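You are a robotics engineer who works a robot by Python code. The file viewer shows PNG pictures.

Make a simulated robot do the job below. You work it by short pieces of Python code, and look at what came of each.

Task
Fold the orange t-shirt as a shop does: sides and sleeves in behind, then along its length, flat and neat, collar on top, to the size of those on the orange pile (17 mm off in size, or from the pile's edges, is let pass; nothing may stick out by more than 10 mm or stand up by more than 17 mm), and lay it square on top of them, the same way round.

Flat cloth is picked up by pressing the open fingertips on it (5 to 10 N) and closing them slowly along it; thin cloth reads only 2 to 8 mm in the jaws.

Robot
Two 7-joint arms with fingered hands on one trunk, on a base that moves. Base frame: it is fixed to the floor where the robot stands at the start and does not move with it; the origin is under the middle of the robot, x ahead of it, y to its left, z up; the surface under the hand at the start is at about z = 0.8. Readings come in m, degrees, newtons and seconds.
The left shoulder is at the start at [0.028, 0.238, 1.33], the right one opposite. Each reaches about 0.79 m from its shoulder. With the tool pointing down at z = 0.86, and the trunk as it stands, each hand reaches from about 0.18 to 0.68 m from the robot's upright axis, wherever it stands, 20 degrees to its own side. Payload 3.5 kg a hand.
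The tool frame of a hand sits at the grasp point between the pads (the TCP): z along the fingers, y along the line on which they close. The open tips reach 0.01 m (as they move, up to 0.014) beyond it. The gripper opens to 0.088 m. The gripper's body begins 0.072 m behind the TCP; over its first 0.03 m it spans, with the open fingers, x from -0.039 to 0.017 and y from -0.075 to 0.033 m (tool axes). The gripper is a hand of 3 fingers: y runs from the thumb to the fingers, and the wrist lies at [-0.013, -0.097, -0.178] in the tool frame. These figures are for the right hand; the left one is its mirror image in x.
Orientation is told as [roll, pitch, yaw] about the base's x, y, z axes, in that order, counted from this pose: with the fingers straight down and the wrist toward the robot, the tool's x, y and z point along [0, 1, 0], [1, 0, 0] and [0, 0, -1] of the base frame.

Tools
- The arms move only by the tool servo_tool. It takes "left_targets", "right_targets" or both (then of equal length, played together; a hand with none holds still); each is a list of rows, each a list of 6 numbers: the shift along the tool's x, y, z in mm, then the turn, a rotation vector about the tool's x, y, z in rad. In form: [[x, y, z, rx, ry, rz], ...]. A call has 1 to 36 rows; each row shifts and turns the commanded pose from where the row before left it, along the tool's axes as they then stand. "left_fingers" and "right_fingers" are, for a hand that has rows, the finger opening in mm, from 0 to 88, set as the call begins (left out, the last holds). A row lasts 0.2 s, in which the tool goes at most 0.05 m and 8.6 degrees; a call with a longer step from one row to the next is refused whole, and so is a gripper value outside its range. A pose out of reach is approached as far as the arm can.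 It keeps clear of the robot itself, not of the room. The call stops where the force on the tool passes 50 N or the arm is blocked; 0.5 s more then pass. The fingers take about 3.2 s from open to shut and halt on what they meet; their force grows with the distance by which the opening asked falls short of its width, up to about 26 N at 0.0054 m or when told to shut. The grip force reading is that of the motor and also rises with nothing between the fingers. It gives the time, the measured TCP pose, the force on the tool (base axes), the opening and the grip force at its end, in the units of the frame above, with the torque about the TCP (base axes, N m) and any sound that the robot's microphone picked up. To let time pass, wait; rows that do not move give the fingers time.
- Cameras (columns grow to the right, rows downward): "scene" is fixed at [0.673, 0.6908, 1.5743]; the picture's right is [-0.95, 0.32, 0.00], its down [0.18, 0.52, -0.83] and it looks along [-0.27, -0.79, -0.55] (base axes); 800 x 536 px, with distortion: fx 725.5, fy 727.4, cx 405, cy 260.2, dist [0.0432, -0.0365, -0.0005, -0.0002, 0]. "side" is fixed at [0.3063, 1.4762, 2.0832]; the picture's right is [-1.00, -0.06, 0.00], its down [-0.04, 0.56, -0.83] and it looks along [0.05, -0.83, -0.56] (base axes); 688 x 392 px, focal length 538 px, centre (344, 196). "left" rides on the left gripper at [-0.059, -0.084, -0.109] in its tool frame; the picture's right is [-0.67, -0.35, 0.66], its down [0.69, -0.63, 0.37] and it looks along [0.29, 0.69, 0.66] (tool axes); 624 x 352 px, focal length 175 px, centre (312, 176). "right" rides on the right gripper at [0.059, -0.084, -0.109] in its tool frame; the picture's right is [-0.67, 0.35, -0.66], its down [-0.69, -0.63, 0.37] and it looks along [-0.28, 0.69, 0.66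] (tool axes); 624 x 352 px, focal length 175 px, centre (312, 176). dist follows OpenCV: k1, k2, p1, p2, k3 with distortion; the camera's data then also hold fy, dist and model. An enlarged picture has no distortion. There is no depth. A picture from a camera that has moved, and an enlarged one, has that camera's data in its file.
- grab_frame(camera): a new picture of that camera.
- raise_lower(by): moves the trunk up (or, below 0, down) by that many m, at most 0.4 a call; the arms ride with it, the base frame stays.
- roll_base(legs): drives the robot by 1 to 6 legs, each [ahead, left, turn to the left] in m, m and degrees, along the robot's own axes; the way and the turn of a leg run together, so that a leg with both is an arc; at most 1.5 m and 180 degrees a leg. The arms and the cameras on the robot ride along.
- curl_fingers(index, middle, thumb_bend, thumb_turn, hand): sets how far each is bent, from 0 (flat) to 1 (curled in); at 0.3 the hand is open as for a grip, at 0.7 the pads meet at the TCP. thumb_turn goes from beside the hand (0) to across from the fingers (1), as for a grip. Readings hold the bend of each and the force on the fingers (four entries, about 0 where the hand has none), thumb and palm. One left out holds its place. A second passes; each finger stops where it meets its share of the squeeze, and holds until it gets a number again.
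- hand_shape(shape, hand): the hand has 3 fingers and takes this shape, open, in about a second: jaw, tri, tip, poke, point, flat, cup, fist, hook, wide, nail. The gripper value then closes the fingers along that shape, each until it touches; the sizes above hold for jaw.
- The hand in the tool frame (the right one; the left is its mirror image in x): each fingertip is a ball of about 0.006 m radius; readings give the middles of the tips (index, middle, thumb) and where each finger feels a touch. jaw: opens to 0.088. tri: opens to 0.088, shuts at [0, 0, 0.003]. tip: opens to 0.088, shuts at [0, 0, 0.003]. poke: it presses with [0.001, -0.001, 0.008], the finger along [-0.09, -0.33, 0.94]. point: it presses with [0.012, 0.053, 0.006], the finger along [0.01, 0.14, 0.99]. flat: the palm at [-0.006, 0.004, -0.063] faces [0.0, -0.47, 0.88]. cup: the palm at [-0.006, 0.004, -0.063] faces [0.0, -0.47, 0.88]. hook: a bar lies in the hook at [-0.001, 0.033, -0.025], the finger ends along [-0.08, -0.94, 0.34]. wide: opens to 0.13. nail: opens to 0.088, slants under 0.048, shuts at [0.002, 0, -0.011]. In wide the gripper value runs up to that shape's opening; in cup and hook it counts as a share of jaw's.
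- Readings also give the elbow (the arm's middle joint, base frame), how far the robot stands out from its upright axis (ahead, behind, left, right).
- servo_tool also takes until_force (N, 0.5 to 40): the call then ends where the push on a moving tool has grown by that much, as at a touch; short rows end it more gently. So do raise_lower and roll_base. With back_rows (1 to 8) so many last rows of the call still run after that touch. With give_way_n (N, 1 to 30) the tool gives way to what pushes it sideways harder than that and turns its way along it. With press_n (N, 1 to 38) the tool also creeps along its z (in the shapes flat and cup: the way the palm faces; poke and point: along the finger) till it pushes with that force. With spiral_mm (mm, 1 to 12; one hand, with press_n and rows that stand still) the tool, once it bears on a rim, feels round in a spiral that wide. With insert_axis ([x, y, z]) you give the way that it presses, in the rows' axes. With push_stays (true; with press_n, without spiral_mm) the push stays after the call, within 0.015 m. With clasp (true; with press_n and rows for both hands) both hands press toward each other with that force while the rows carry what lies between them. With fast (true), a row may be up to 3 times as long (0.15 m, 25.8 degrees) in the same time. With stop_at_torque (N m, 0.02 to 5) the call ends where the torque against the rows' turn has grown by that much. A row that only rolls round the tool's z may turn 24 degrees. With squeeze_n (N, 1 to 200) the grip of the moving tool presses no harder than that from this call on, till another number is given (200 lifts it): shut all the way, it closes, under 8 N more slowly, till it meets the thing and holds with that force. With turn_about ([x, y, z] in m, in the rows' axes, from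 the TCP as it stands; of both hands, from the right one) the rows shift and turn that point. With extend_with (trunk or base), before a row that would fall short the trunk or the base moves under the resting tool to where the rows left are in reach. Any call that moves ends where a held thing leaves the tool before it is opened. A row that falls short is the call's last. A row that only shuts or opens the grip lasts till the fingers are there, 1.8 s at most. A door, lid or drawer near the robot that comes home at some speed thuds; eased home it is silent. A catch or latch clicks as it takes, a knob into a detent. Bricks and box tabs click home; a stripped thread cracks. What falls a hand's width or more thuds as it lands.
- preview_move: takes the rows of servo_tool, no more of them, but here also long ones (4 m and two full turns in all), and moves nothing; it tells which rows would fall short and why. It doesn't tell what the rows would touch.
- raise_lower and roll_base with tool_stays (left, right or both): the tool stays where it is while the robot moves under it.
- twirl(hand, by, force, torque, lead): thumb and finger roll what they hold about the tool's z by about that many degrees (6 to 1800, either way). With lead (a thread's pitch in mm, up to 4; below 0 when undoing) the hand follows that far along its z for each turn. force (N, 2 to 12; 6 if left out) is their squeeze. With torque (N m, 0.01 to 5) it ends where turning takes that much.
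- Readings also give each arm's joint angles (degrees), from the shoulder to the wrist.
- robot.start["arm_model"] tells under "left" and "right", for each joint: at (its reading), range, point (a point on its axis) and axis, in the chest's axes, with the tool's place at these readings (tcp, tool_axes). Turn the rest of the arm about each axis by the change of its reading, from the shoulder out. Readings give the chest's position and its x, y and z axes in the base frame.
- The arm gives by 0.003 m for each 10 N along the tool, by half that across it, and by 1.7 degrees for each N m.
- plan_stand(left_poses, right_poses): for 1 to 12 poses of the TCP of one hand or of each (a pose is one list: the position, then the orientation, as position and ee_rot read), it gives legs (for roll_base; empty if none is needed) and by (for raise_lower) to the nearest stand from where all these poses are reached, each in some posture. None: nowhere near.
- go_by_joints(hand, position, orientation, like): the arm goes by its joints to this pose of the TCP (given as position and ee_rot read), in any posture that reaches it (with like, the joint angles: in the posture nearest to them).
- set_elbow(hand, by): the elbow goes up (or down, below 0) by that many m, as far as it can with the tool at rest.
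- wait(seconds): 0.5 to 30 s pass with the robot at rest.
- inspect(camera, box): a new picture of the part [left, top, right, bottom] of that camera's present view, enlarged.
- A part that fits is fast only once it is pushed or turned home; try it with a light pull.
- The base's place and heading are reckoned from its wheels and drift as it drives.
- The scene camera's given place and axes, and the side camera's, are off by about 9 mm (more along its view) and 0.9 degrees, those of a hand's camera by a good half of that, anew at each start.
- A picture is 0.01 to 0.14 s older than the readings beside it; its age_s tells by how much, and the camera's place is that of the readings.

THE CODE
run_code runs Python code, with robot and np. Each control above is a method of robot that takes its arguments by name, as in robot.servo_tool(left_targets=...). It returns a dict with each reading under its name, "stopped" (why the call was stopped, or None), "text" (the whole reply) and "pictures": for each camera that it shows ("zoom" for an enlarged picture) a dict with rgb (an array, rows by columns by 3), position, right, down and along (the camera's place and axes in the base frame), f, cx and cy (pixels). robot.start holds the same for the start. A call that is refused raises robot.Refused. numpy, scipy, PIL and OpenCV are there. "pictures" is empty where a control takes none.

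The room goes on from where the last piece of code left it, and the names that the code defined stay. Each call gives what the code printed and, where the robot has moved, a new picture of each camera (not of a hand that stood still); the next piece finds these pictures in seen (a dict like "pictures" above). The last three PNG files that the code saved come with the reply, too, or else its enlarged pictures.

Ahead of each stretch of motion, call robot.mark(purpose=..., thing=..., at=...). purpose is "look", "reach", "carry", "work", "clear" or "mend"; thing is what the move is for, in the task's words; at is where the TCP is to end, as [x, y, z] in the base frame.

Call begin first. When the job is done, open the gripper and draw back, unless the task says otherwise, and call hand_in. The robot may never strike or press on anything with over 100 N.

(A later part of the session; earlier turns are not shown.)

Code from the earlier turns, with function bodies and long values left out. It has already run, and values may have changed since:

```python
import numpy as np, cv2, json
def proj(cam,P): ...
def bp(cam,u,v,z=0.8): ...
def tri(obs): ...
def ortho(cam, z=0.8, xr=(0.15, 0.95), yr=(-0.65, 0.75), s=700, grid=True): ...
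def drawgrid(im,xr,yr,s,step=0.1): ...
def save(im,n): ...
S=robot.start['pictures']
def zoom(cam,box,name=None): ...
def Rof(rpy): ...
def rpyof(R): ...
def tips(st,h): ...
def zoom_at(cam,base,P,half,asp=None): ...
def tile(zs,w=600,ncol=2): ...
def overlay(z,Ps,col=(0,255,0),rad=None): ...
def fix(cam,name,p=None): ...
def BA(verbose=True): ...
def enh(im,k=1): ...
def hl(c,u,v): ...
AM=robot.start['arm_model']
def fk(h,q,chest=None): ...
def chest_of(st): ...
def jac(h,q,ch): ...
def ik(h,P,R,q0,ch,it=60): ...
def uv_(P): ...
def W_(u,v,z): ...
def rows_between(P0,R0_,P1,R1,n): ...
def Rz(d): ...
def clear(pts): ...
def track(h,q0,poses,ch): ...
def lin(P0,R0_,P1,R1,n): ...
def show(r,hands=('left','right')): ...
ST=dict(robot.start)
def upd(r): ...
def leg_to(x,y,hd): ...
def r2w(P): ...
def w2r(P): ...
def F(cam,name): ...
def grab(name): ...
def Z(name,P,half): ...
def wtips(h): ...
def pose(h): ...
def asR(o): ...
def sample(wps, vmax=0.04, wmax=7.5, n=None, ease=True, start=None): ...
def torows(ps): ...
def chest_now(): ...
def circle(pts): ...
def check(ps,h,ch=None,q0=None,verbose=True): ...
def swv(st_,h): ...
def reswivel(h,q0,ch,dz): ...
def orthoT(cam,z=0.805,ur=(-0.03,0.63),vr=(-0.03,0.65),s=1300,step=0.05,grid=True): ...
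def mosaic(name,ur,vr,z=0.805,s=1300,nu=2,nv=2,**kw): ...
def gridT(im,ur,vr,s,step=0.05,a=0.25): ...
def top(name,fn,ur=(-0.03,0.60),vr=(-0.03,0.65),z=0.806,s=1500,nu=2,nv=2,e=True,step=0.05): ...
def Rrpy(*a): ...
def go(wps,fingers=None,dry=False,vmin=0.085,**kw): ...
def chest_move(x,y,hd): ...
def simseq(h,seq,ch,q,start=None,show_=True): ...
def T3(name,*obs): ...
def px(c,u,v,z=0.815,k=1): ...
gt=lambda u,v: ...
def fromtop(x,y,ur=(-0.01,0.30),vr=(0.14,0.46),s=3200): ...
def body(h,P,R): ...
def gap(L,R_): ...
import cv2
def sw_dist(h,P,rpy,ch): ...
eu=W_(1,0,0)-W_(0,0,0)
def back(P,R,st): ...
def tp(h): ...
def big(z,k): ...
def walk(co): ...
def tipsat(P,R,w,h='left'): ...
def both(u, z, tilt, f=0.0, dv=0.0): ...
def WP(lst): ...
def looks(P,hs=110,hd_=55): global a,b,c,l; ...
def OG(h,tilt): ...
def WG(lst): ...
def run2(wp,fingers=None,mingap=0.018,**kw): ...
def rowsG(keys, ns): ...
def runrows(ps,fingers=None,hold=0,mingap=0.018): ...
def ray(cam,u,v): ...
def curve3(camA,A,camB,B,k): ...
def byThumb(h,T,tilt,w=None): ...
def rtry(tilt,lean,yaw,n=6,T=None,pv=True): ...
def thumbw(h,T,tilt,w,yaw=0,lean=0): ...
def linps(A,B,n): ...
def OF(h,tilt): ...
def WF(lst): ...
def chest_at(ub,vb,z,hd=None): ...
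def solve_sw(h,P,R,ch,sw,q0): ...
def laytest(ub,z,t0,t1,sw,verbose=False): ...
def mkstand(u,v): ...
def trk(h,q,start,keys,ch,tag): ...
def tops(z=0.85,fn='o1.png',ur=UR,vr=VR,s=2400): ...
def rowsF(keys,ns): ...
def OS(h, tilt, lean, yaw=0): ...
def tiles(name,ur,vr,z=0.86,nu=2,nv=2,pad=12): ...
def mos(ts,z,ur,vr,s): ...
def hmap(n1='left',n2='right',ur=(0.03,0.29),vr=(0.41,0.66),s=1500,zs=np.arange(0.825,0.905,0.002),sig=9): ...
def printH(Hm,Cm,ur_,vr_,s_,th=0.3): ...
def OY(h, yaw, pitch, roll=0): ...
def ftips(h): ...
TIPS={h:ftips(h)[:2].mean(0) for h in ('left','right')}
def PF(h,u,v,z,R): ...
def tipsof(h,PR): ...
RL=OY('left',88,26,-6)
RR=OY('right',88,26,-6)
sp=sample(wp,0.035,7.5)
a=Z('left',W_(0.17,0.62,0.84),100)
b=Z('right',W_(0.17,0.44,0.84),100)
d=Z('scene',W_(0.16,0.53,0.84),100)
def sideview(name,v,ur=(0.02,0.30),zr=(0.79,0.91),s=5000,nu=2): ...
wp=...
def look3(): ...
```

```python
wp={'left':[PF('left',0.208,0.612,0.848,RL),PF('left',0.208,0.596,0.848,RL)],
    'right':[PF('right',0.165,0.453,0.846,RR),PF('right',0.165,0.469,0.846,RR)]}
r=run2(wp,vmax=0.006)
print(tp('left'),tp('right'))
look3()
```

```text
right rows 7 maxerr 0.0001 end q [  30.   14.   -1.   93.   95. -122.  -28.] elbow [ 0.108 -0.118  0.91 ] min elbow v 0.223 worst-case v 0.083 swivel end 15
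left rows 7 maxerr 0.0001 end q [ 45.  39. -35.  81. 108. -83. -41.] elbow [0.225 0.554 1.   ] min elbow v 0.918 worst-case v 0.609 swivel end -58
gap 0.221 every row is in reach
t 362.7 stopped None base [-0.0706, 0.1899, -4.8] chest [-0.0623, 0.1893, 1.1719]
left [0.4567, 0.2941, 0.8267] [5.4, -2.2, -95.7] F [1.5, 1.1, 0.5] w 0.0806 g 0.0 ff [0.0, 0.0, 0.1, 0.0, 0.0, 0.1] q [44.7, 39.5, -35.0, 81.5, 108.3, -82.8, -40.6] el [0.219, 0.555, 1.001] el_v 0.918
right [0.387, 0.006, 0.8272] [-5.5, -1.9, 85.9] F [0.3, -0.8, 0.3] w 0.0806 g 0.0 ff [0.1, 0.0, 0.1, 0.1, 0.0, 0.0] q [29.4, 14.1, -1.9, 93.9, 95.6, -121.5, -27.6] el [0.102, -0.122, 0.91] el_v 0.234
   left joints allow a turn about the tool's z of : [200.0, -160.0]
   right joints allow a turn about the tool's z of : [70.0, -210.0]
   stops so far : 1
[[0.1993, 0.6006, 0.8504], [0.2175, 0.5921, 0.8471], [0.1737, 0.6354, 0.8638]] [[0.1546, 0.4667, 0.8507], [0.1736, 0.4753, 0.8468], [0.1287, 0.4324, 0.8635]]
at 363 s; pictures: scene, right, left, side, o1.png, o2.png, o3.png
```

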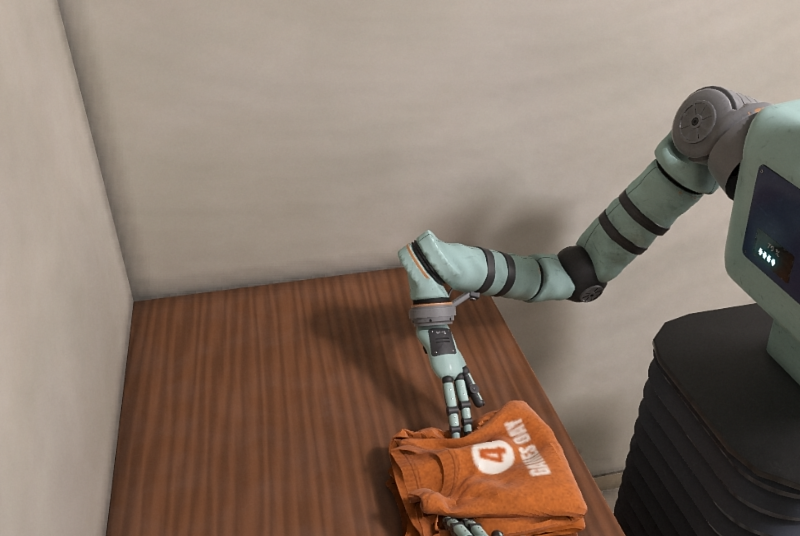

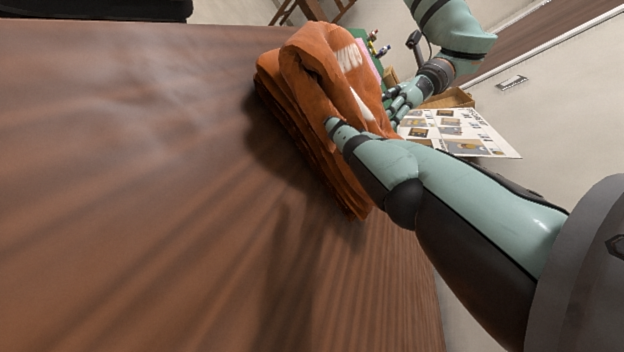

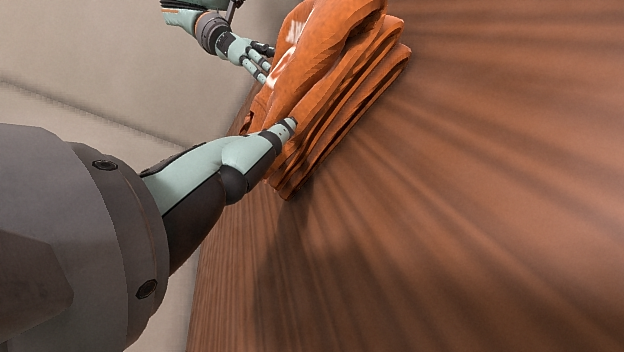

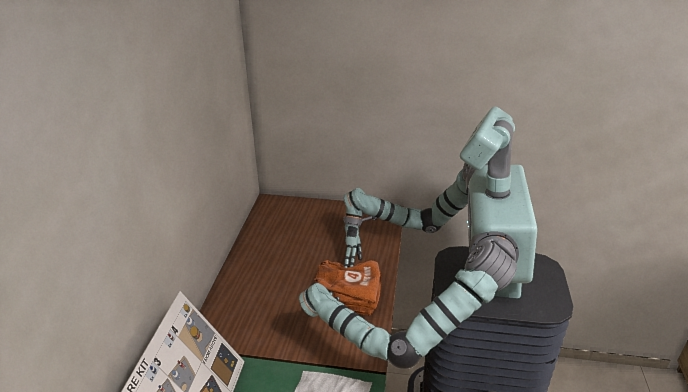

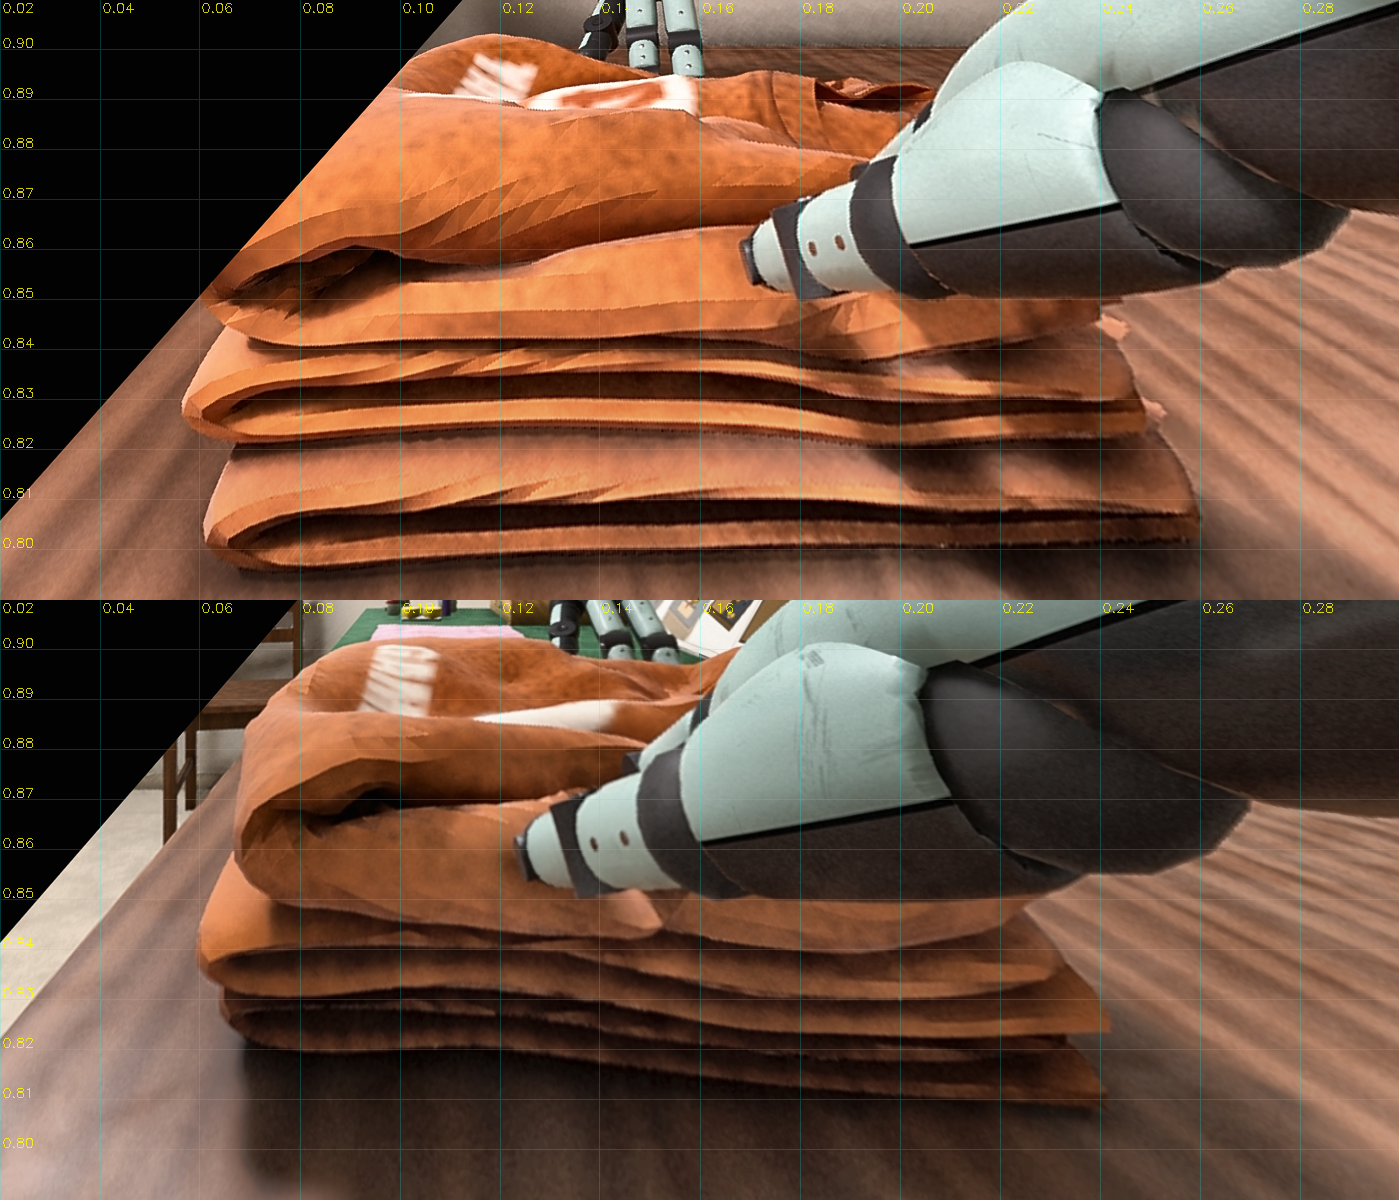

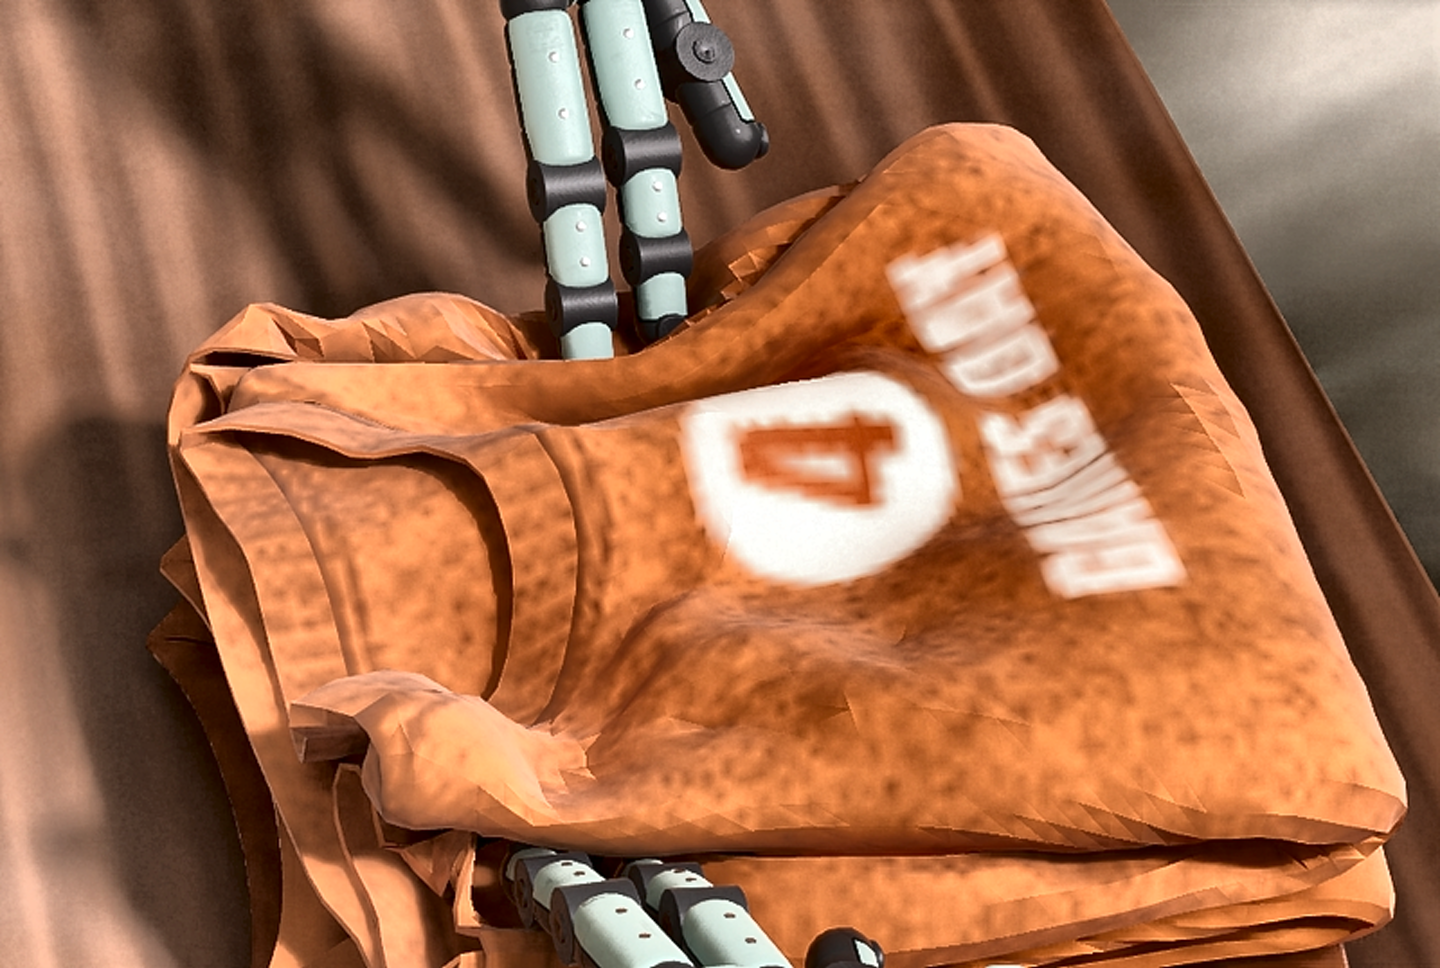

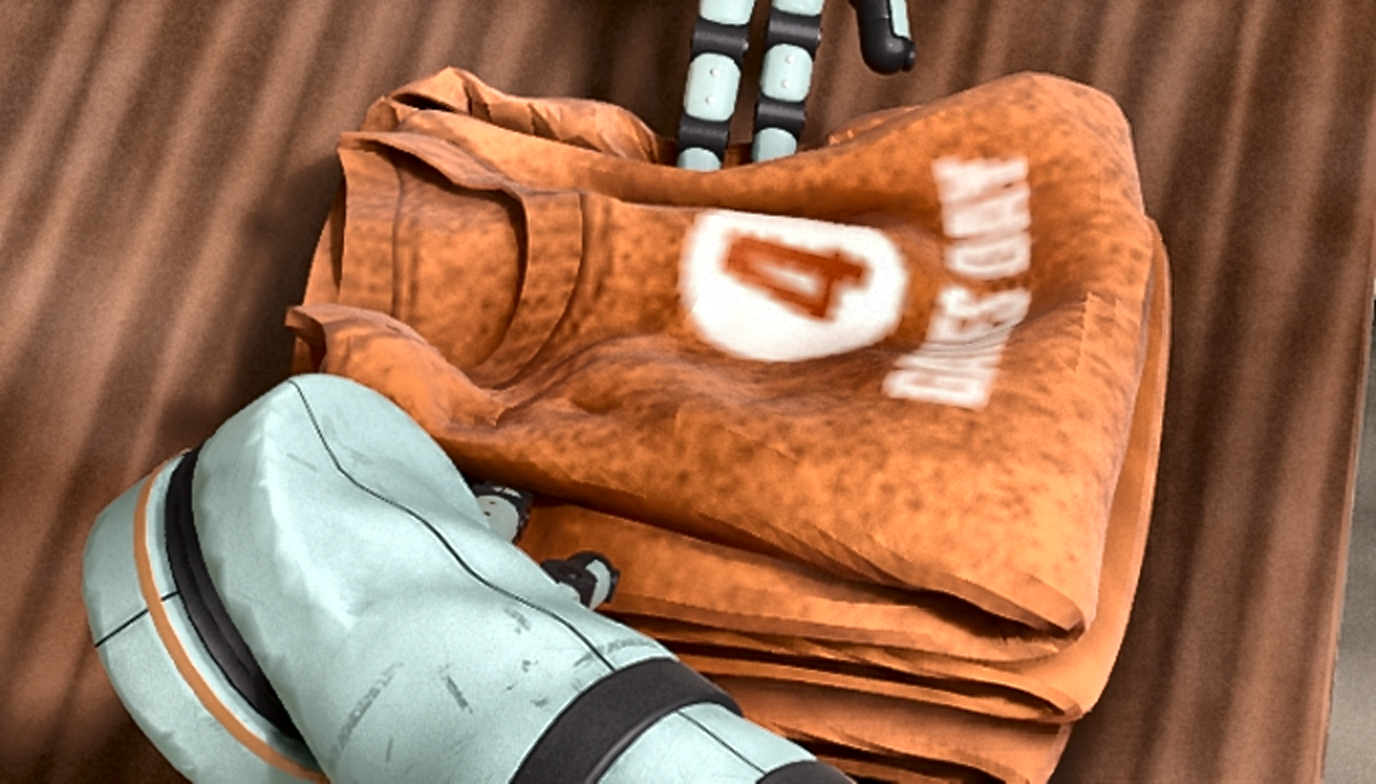

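```python
def tipmid(h):
    p_=np.array(wtips(h))[:2].mean(0); return list(uv_(p_))+[round(p_[2],4)]
def armclear(h,keys):
    cur=pose(h); seq=[]
    for k_ in keys: seq+=linps(cur,k_,5)[1:]; cur=k_
    o=track(h,ST[h+'_joint angles'],seq,chest_now()); rg=np.array(AM[h]['range']); Q=np.array([x[0] for x in o])
    pts=o[-1][2]; print(h,'q',Q[-1].round(),'err %.4f lim %.0f'%(max(x[1] for x in o),np.minimum(Q-rg[:,0],rg[:,1]-Q).min()),[list(uv_(p_))+[round(p_[2],3)] for p_ in pts[3:7]])
    P,R=keys[-1]; sx=1 if h=='right' else -1; c_=P+R@np.array([0.065*sx,-0.09,-0.118]); print('   cam',uv_(c_),round(c_[2],3),'tips',tipsof(h,keys[-1]))
print(tipmid('left'),tipmid('right'))
for pit in (14,8):
    armclear('left',[PF('left',0.208,0.596,0.845,OY('left',88,pit,-4))])
    armclear('right',[PF('right',0.165,0.469,0.844,OY('right',88,pit,-4))])
```

```text
[np.float64(0.2083922239544952), np.float64(0.5963313738158392), np.float64(0.8487)] [np.float64(0.16408387958747578), np.float64(0.4710097672044561), np.float64(0.8488)]
left q [ 41.  35. -30.  73. 117. -81. -53.] err 0.0000 lim 47 [[np.float64(-0.05968344360847021), np.float64(0.908051882742621), np.float64(0.977)], [np.float64(0.0323098877559045), np.float64(0.889887505132578), np.float64(0.957)], [np.float64(0.2099544942310189), np.float64(0.8109108873805471), np.float64(0.957)], [np.float64(0.2131240766637608), np.float64(0.7683170288144031), np.float64(0.922)]]
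   cam [0.137 0.789] 0.895 tips [[0.199, 0.601, 0.847], [0.217, 0.592, 0.845], [0.173, 0.637, 0.853]]
right q [  27.   11.    4.   86.  100. -117.  -38.] err 0.0000 lim 34 [[np.float64(-0.1156255118285862), np.float64(0.24548259091441454), np.float64(0.902)], [np.float64(-0.019628931063420833), np.float64(0.24550230184213737), np.float64(0.902)], [np.float64(0.1660195365919715), np.float64(0.25556821271483265), np.float64(0.958)], [np.float64(0.16924131140383555), np.float64(0.2982981258739293), np.float64(0.924)]]
   cam [0.093 0.278] 0.897 tips [[0.155, 0.466, 0.849], [0.174, 0.475, 0.846], [0.129, 0.43, 0.855]]
left q [ 39.  33. -27.  69. 121. -81. -60.] err 0.0000 lim 43 [[np.float64(-0.06482254310022167), np.float64(0.8998172528232642), np.float64(0.967)], [np.float64(0.026925962182139968), np.float64(0.8874476015240053), np.float64(0.942)], [np.float64(0.2095895106565847), np.float64(0.8213960608703136), np.float64(0.934)], [np.float64(0.21287061003473784), np.float64(0.7754279233103337), np.float64(0.904)]]
   cam [0.137 0.793] 0.874 tips [[0.199, 0.601, 0.846], [0.217, 0.592, 0.845], [0.173, 0.638, 0.849]]
right q [  27.   10.    7.   83.  103. -115.  -44.] err 0.0000 lim 33 [[np.float64(-0.1193904214130013), np.float64(0.25088104902984504), np.float64(0.9)], [np.float64(-0.023799271793469193), np.float64(0.2462395517234019), np.float64(0.892)], [np.float64(0.1656344113126675), np.float64(0.24480655358646858), np.float64(0.935)], [np.float64(0.1689803654885179), np.float64(0.2909025239055513), np.float64(0.905)]]
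   cam [0.093 0.274] 0.876 tips [[0.155, 0.465, 0.848], [0.174, 0.474, 0.847], [0.129, 0.429, 0.85]]
at 363 s; pictures: none, as the robot has not moved
```

```python
RL2=OY('left',88,10,-4); RR2=OY('right',88,10,-4)
wp={'left':[PF('left',0.208,0.596,0.842,RL2)],'right':[PF('right',0.165,0.469,0.840,RR2)]}
r=run2(wp,vmax=0.008,wmax=4)
print(tp('left'),tp('right'))
look3()
```

```text
right rows 7 maxerr 0.0002 end q [  27.   10.    6.   83.  102. -115.  -43.] elbow [ 0.093 -0.104  0.9  ] min elbow v 0.237 worst-case v 0.094 swivel end 9
left rows 7 maxerr 0.0001 end q [ 39.  33. -28.  70. 120. -81. -58.] elbow [0.204 0.54  0.969] min elbow v 0.902 worst-case v 0.613 swivel end -50
gap 0.221 every row is in reach
t 364.5 stopped None base [-0.0706, 0.1899, -4.8] chest [-0.0627, 0.1892, 1.1719]
left [0.4537, 0.2859, 0.7987] [4.0, -17.6, -95.1] F [0.1, -0.4, 4.1] w 0.0 g 0.1 ff [0.1, 0.1, 0.0, 0.1, 0.0, 0.0] q [39.2, 33.9, -27.8, 70.8, 119.6, -81.4, -57.6] el [0.2, 0.54, 0.97] el_v 0.901
right [0.3863, 0.0141, 0.7996] [-4.2, -18.0, 84.8] F [-0.5, 0.4, 2.1] w 0.0806 g 0.1 ff [0.0, 0.0, 0.1, 0.1, 0.0, 0.1] q [26.2, 12.1, 3.9, 84.4, 102.7, -112.4, -42.8] el [0.086, -0.116, 0.901] el_v 0.238
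   left joints allow a turn about the tool's z of : [180.0, -160.0]
   right joints allow a turn about the tool's z of : [70.0, -190.0]
   stops so far : 1
[[0.1994, 0.6003, 0.8428], [0.2168, 0.5924, 0.8416], [0.1728, 0.6384, 0.8473]] [[0.1547, 0.4653, 0.8439], [0.1739, 0.4744, 0.8404], [0.1289, 0.429, 0.848]]
at 366 s; pictures: scene, right, left, side, o1.png, o2.png, o3.png
```

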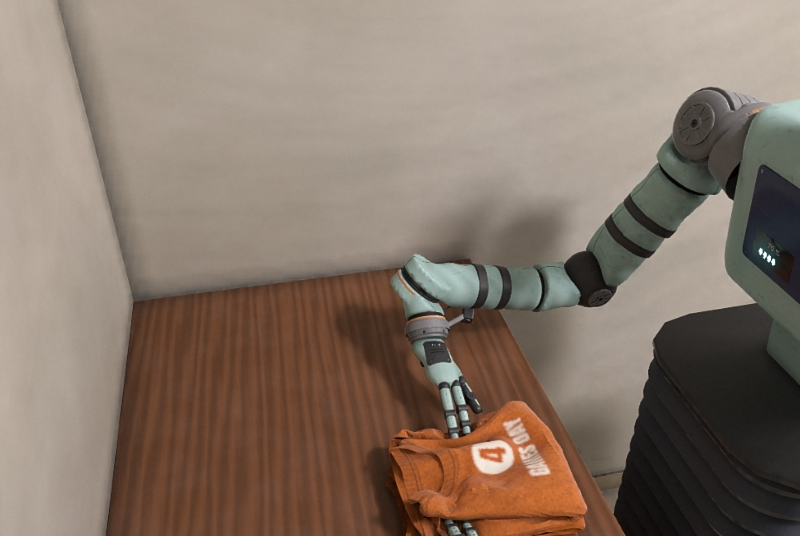

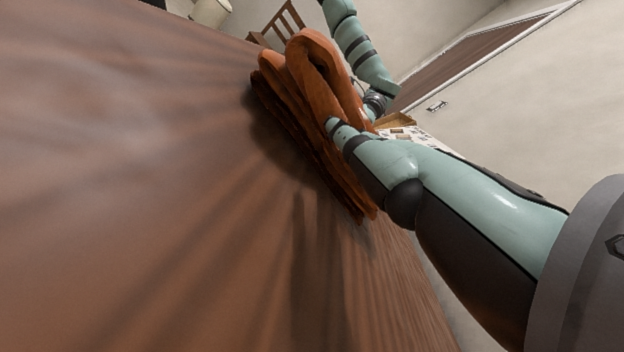

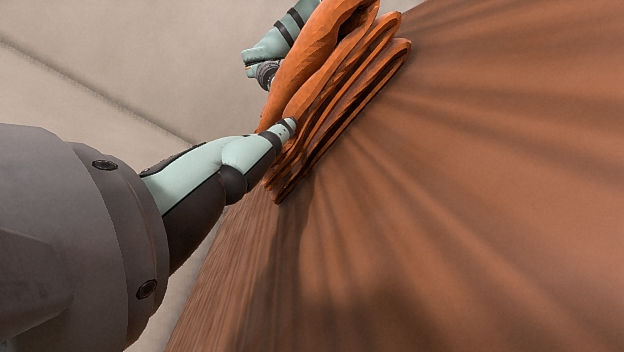

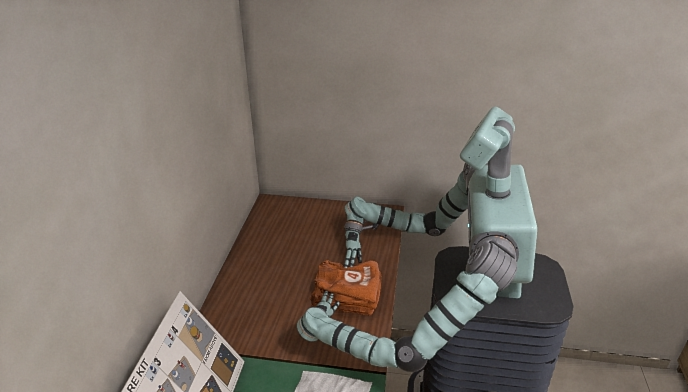

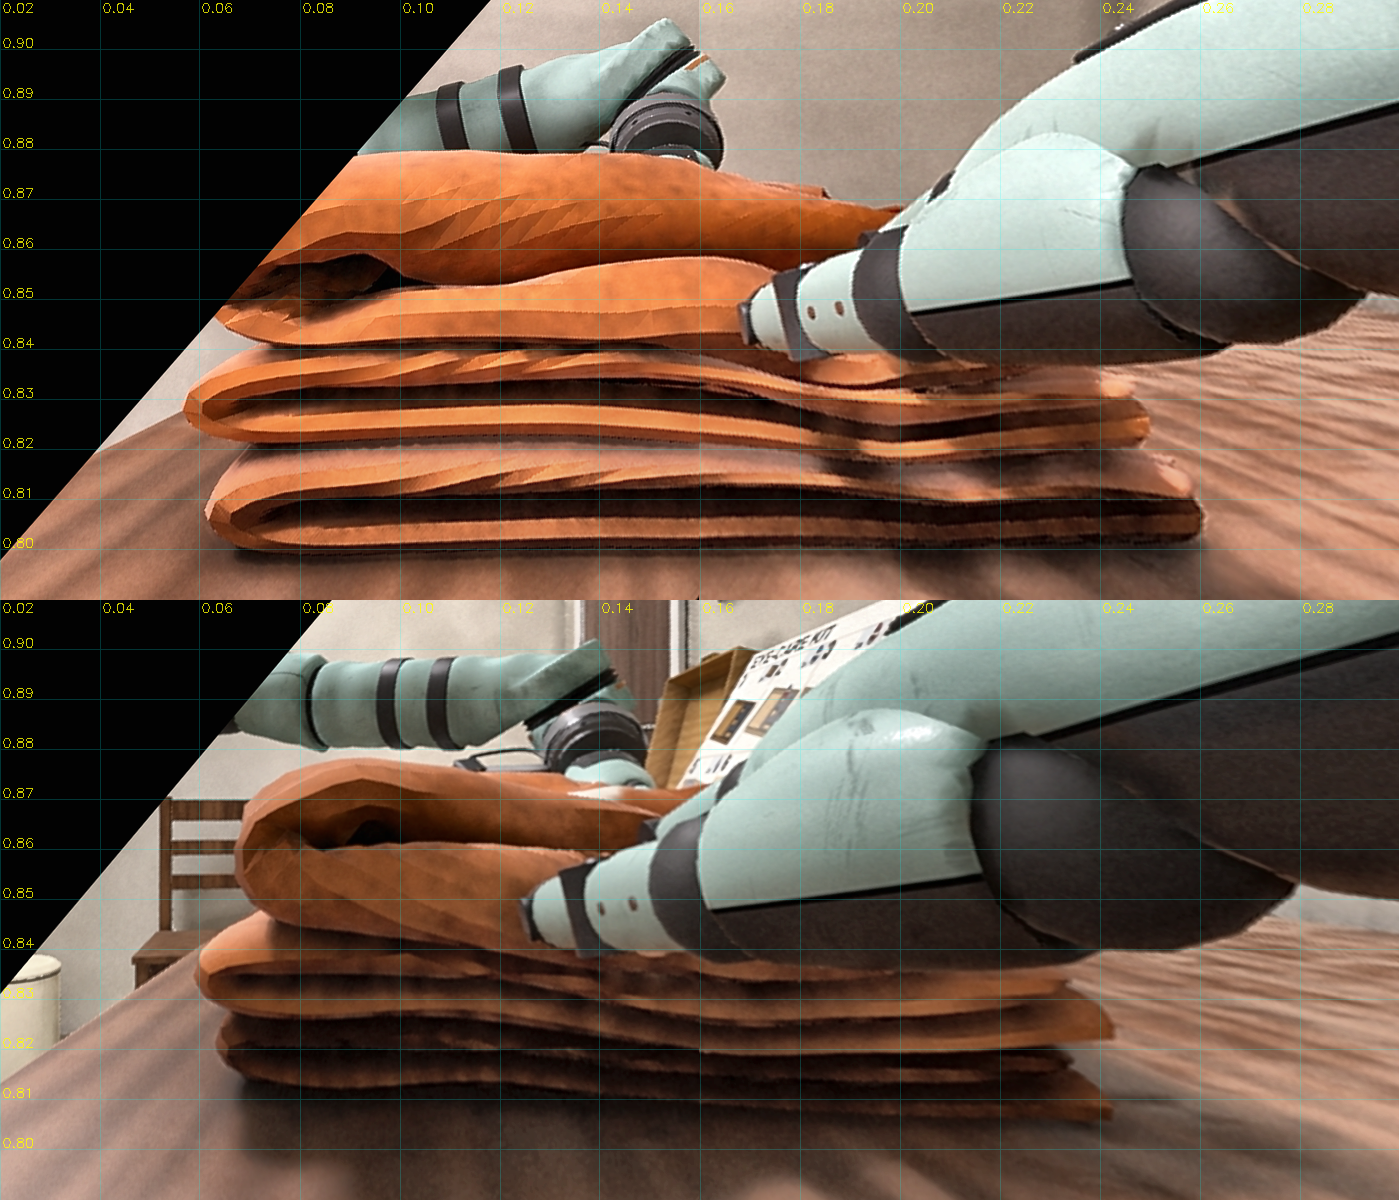

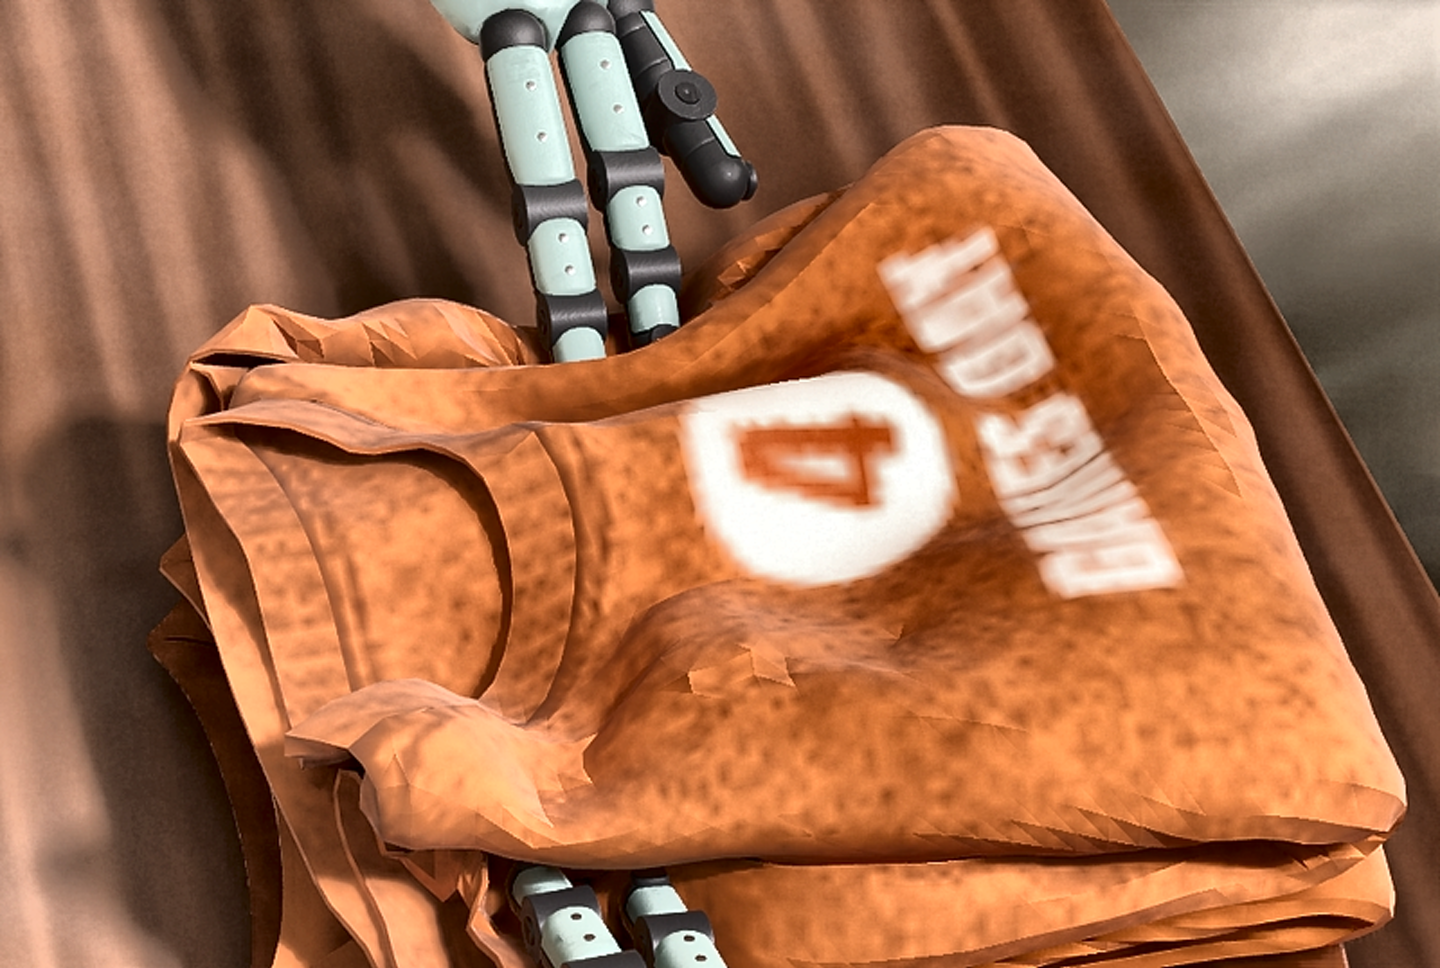

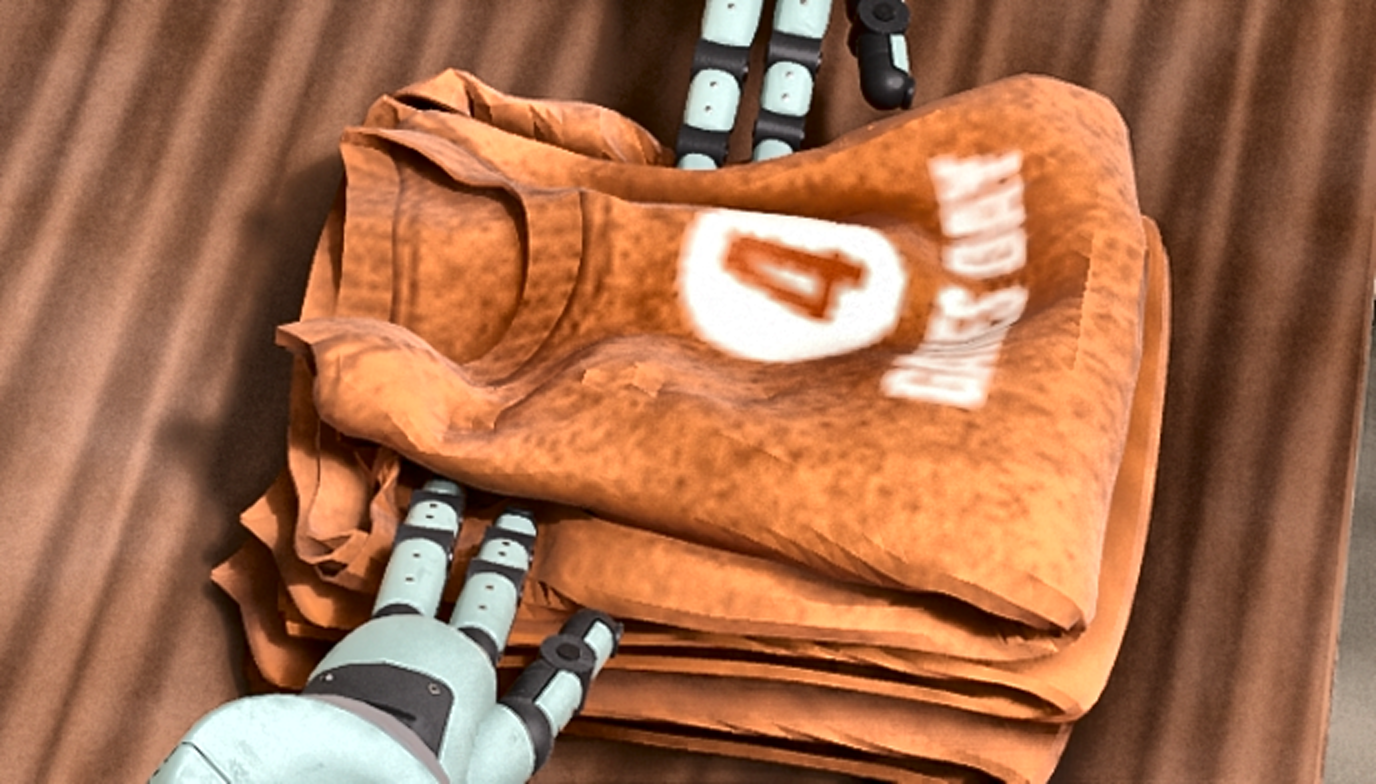

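```python
def vert(dz,n,hands=('left','right'),hold=1,**kw):
    args={}
    for h in hands:
        P,R=pose(h); args[h+'_targets']=torows(linps((P,R),(P+np.array([0,0,dz[h] if isinstance(dz,dict) else dz]),R),n))+[[0]*6]*hold
    r=upd(robot.servo_tool(**args,**kw)); show(r); print(tp('left'),tp('right')); return r
r=vert(-0.010,4,until_force=6)
look3()
```

```text
t 367.2 stopped None base [-0.0706, 0.1899, -4.8] chest [-0.0629, 0.1892, 1.1723]
left [0.4537, 0.2859, 0.7889] [3.9, -17.8, -95.1] F [1.1, -0.8, 5.7] w 0.0806 g 0.0 ff [0.1, 0.0, 0.0, 0.0, 0.0, 0.0] q [39.0, 32.9, -27.6, 68.6, 119.6, -81.4, -59.6] el [0.199, 0.536, 0.967] el_v 0.897
right [0.3861, 0.0135, 0.7897] [-4.2, -18.1, 84.8] F [-0.2, 0.1, 2.7] w 0.0806 g 0.0 ff [0.1, 0.1, 0.0, 0.1, 0.0, 0.0] q [25.8, 14.0, 1.3, 82.7, 102.9, -108.2, -45.8] el [0.084, -0.125, 0.902] el_v 0.229
   left joints allow a turn about the tool's z of : [180.0, -150.0]
   right joints allow a turn about the tool's z of : [80.0, -190.0]
   stops so far : 1
[[0.198, 0.6006, 0.8367], [0.2172, 0.5914, 0.8336], [0.1729, 0.6386, 0.8377]] [[0.1546, 0.4646, 0.8341], [0.1741, 0.4743, 0.8343], [0.1287, 0.4283, 0.8381]]
at 369 s; pictures: scene, right, left, side, o1.png, o2.png, o3.png
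```

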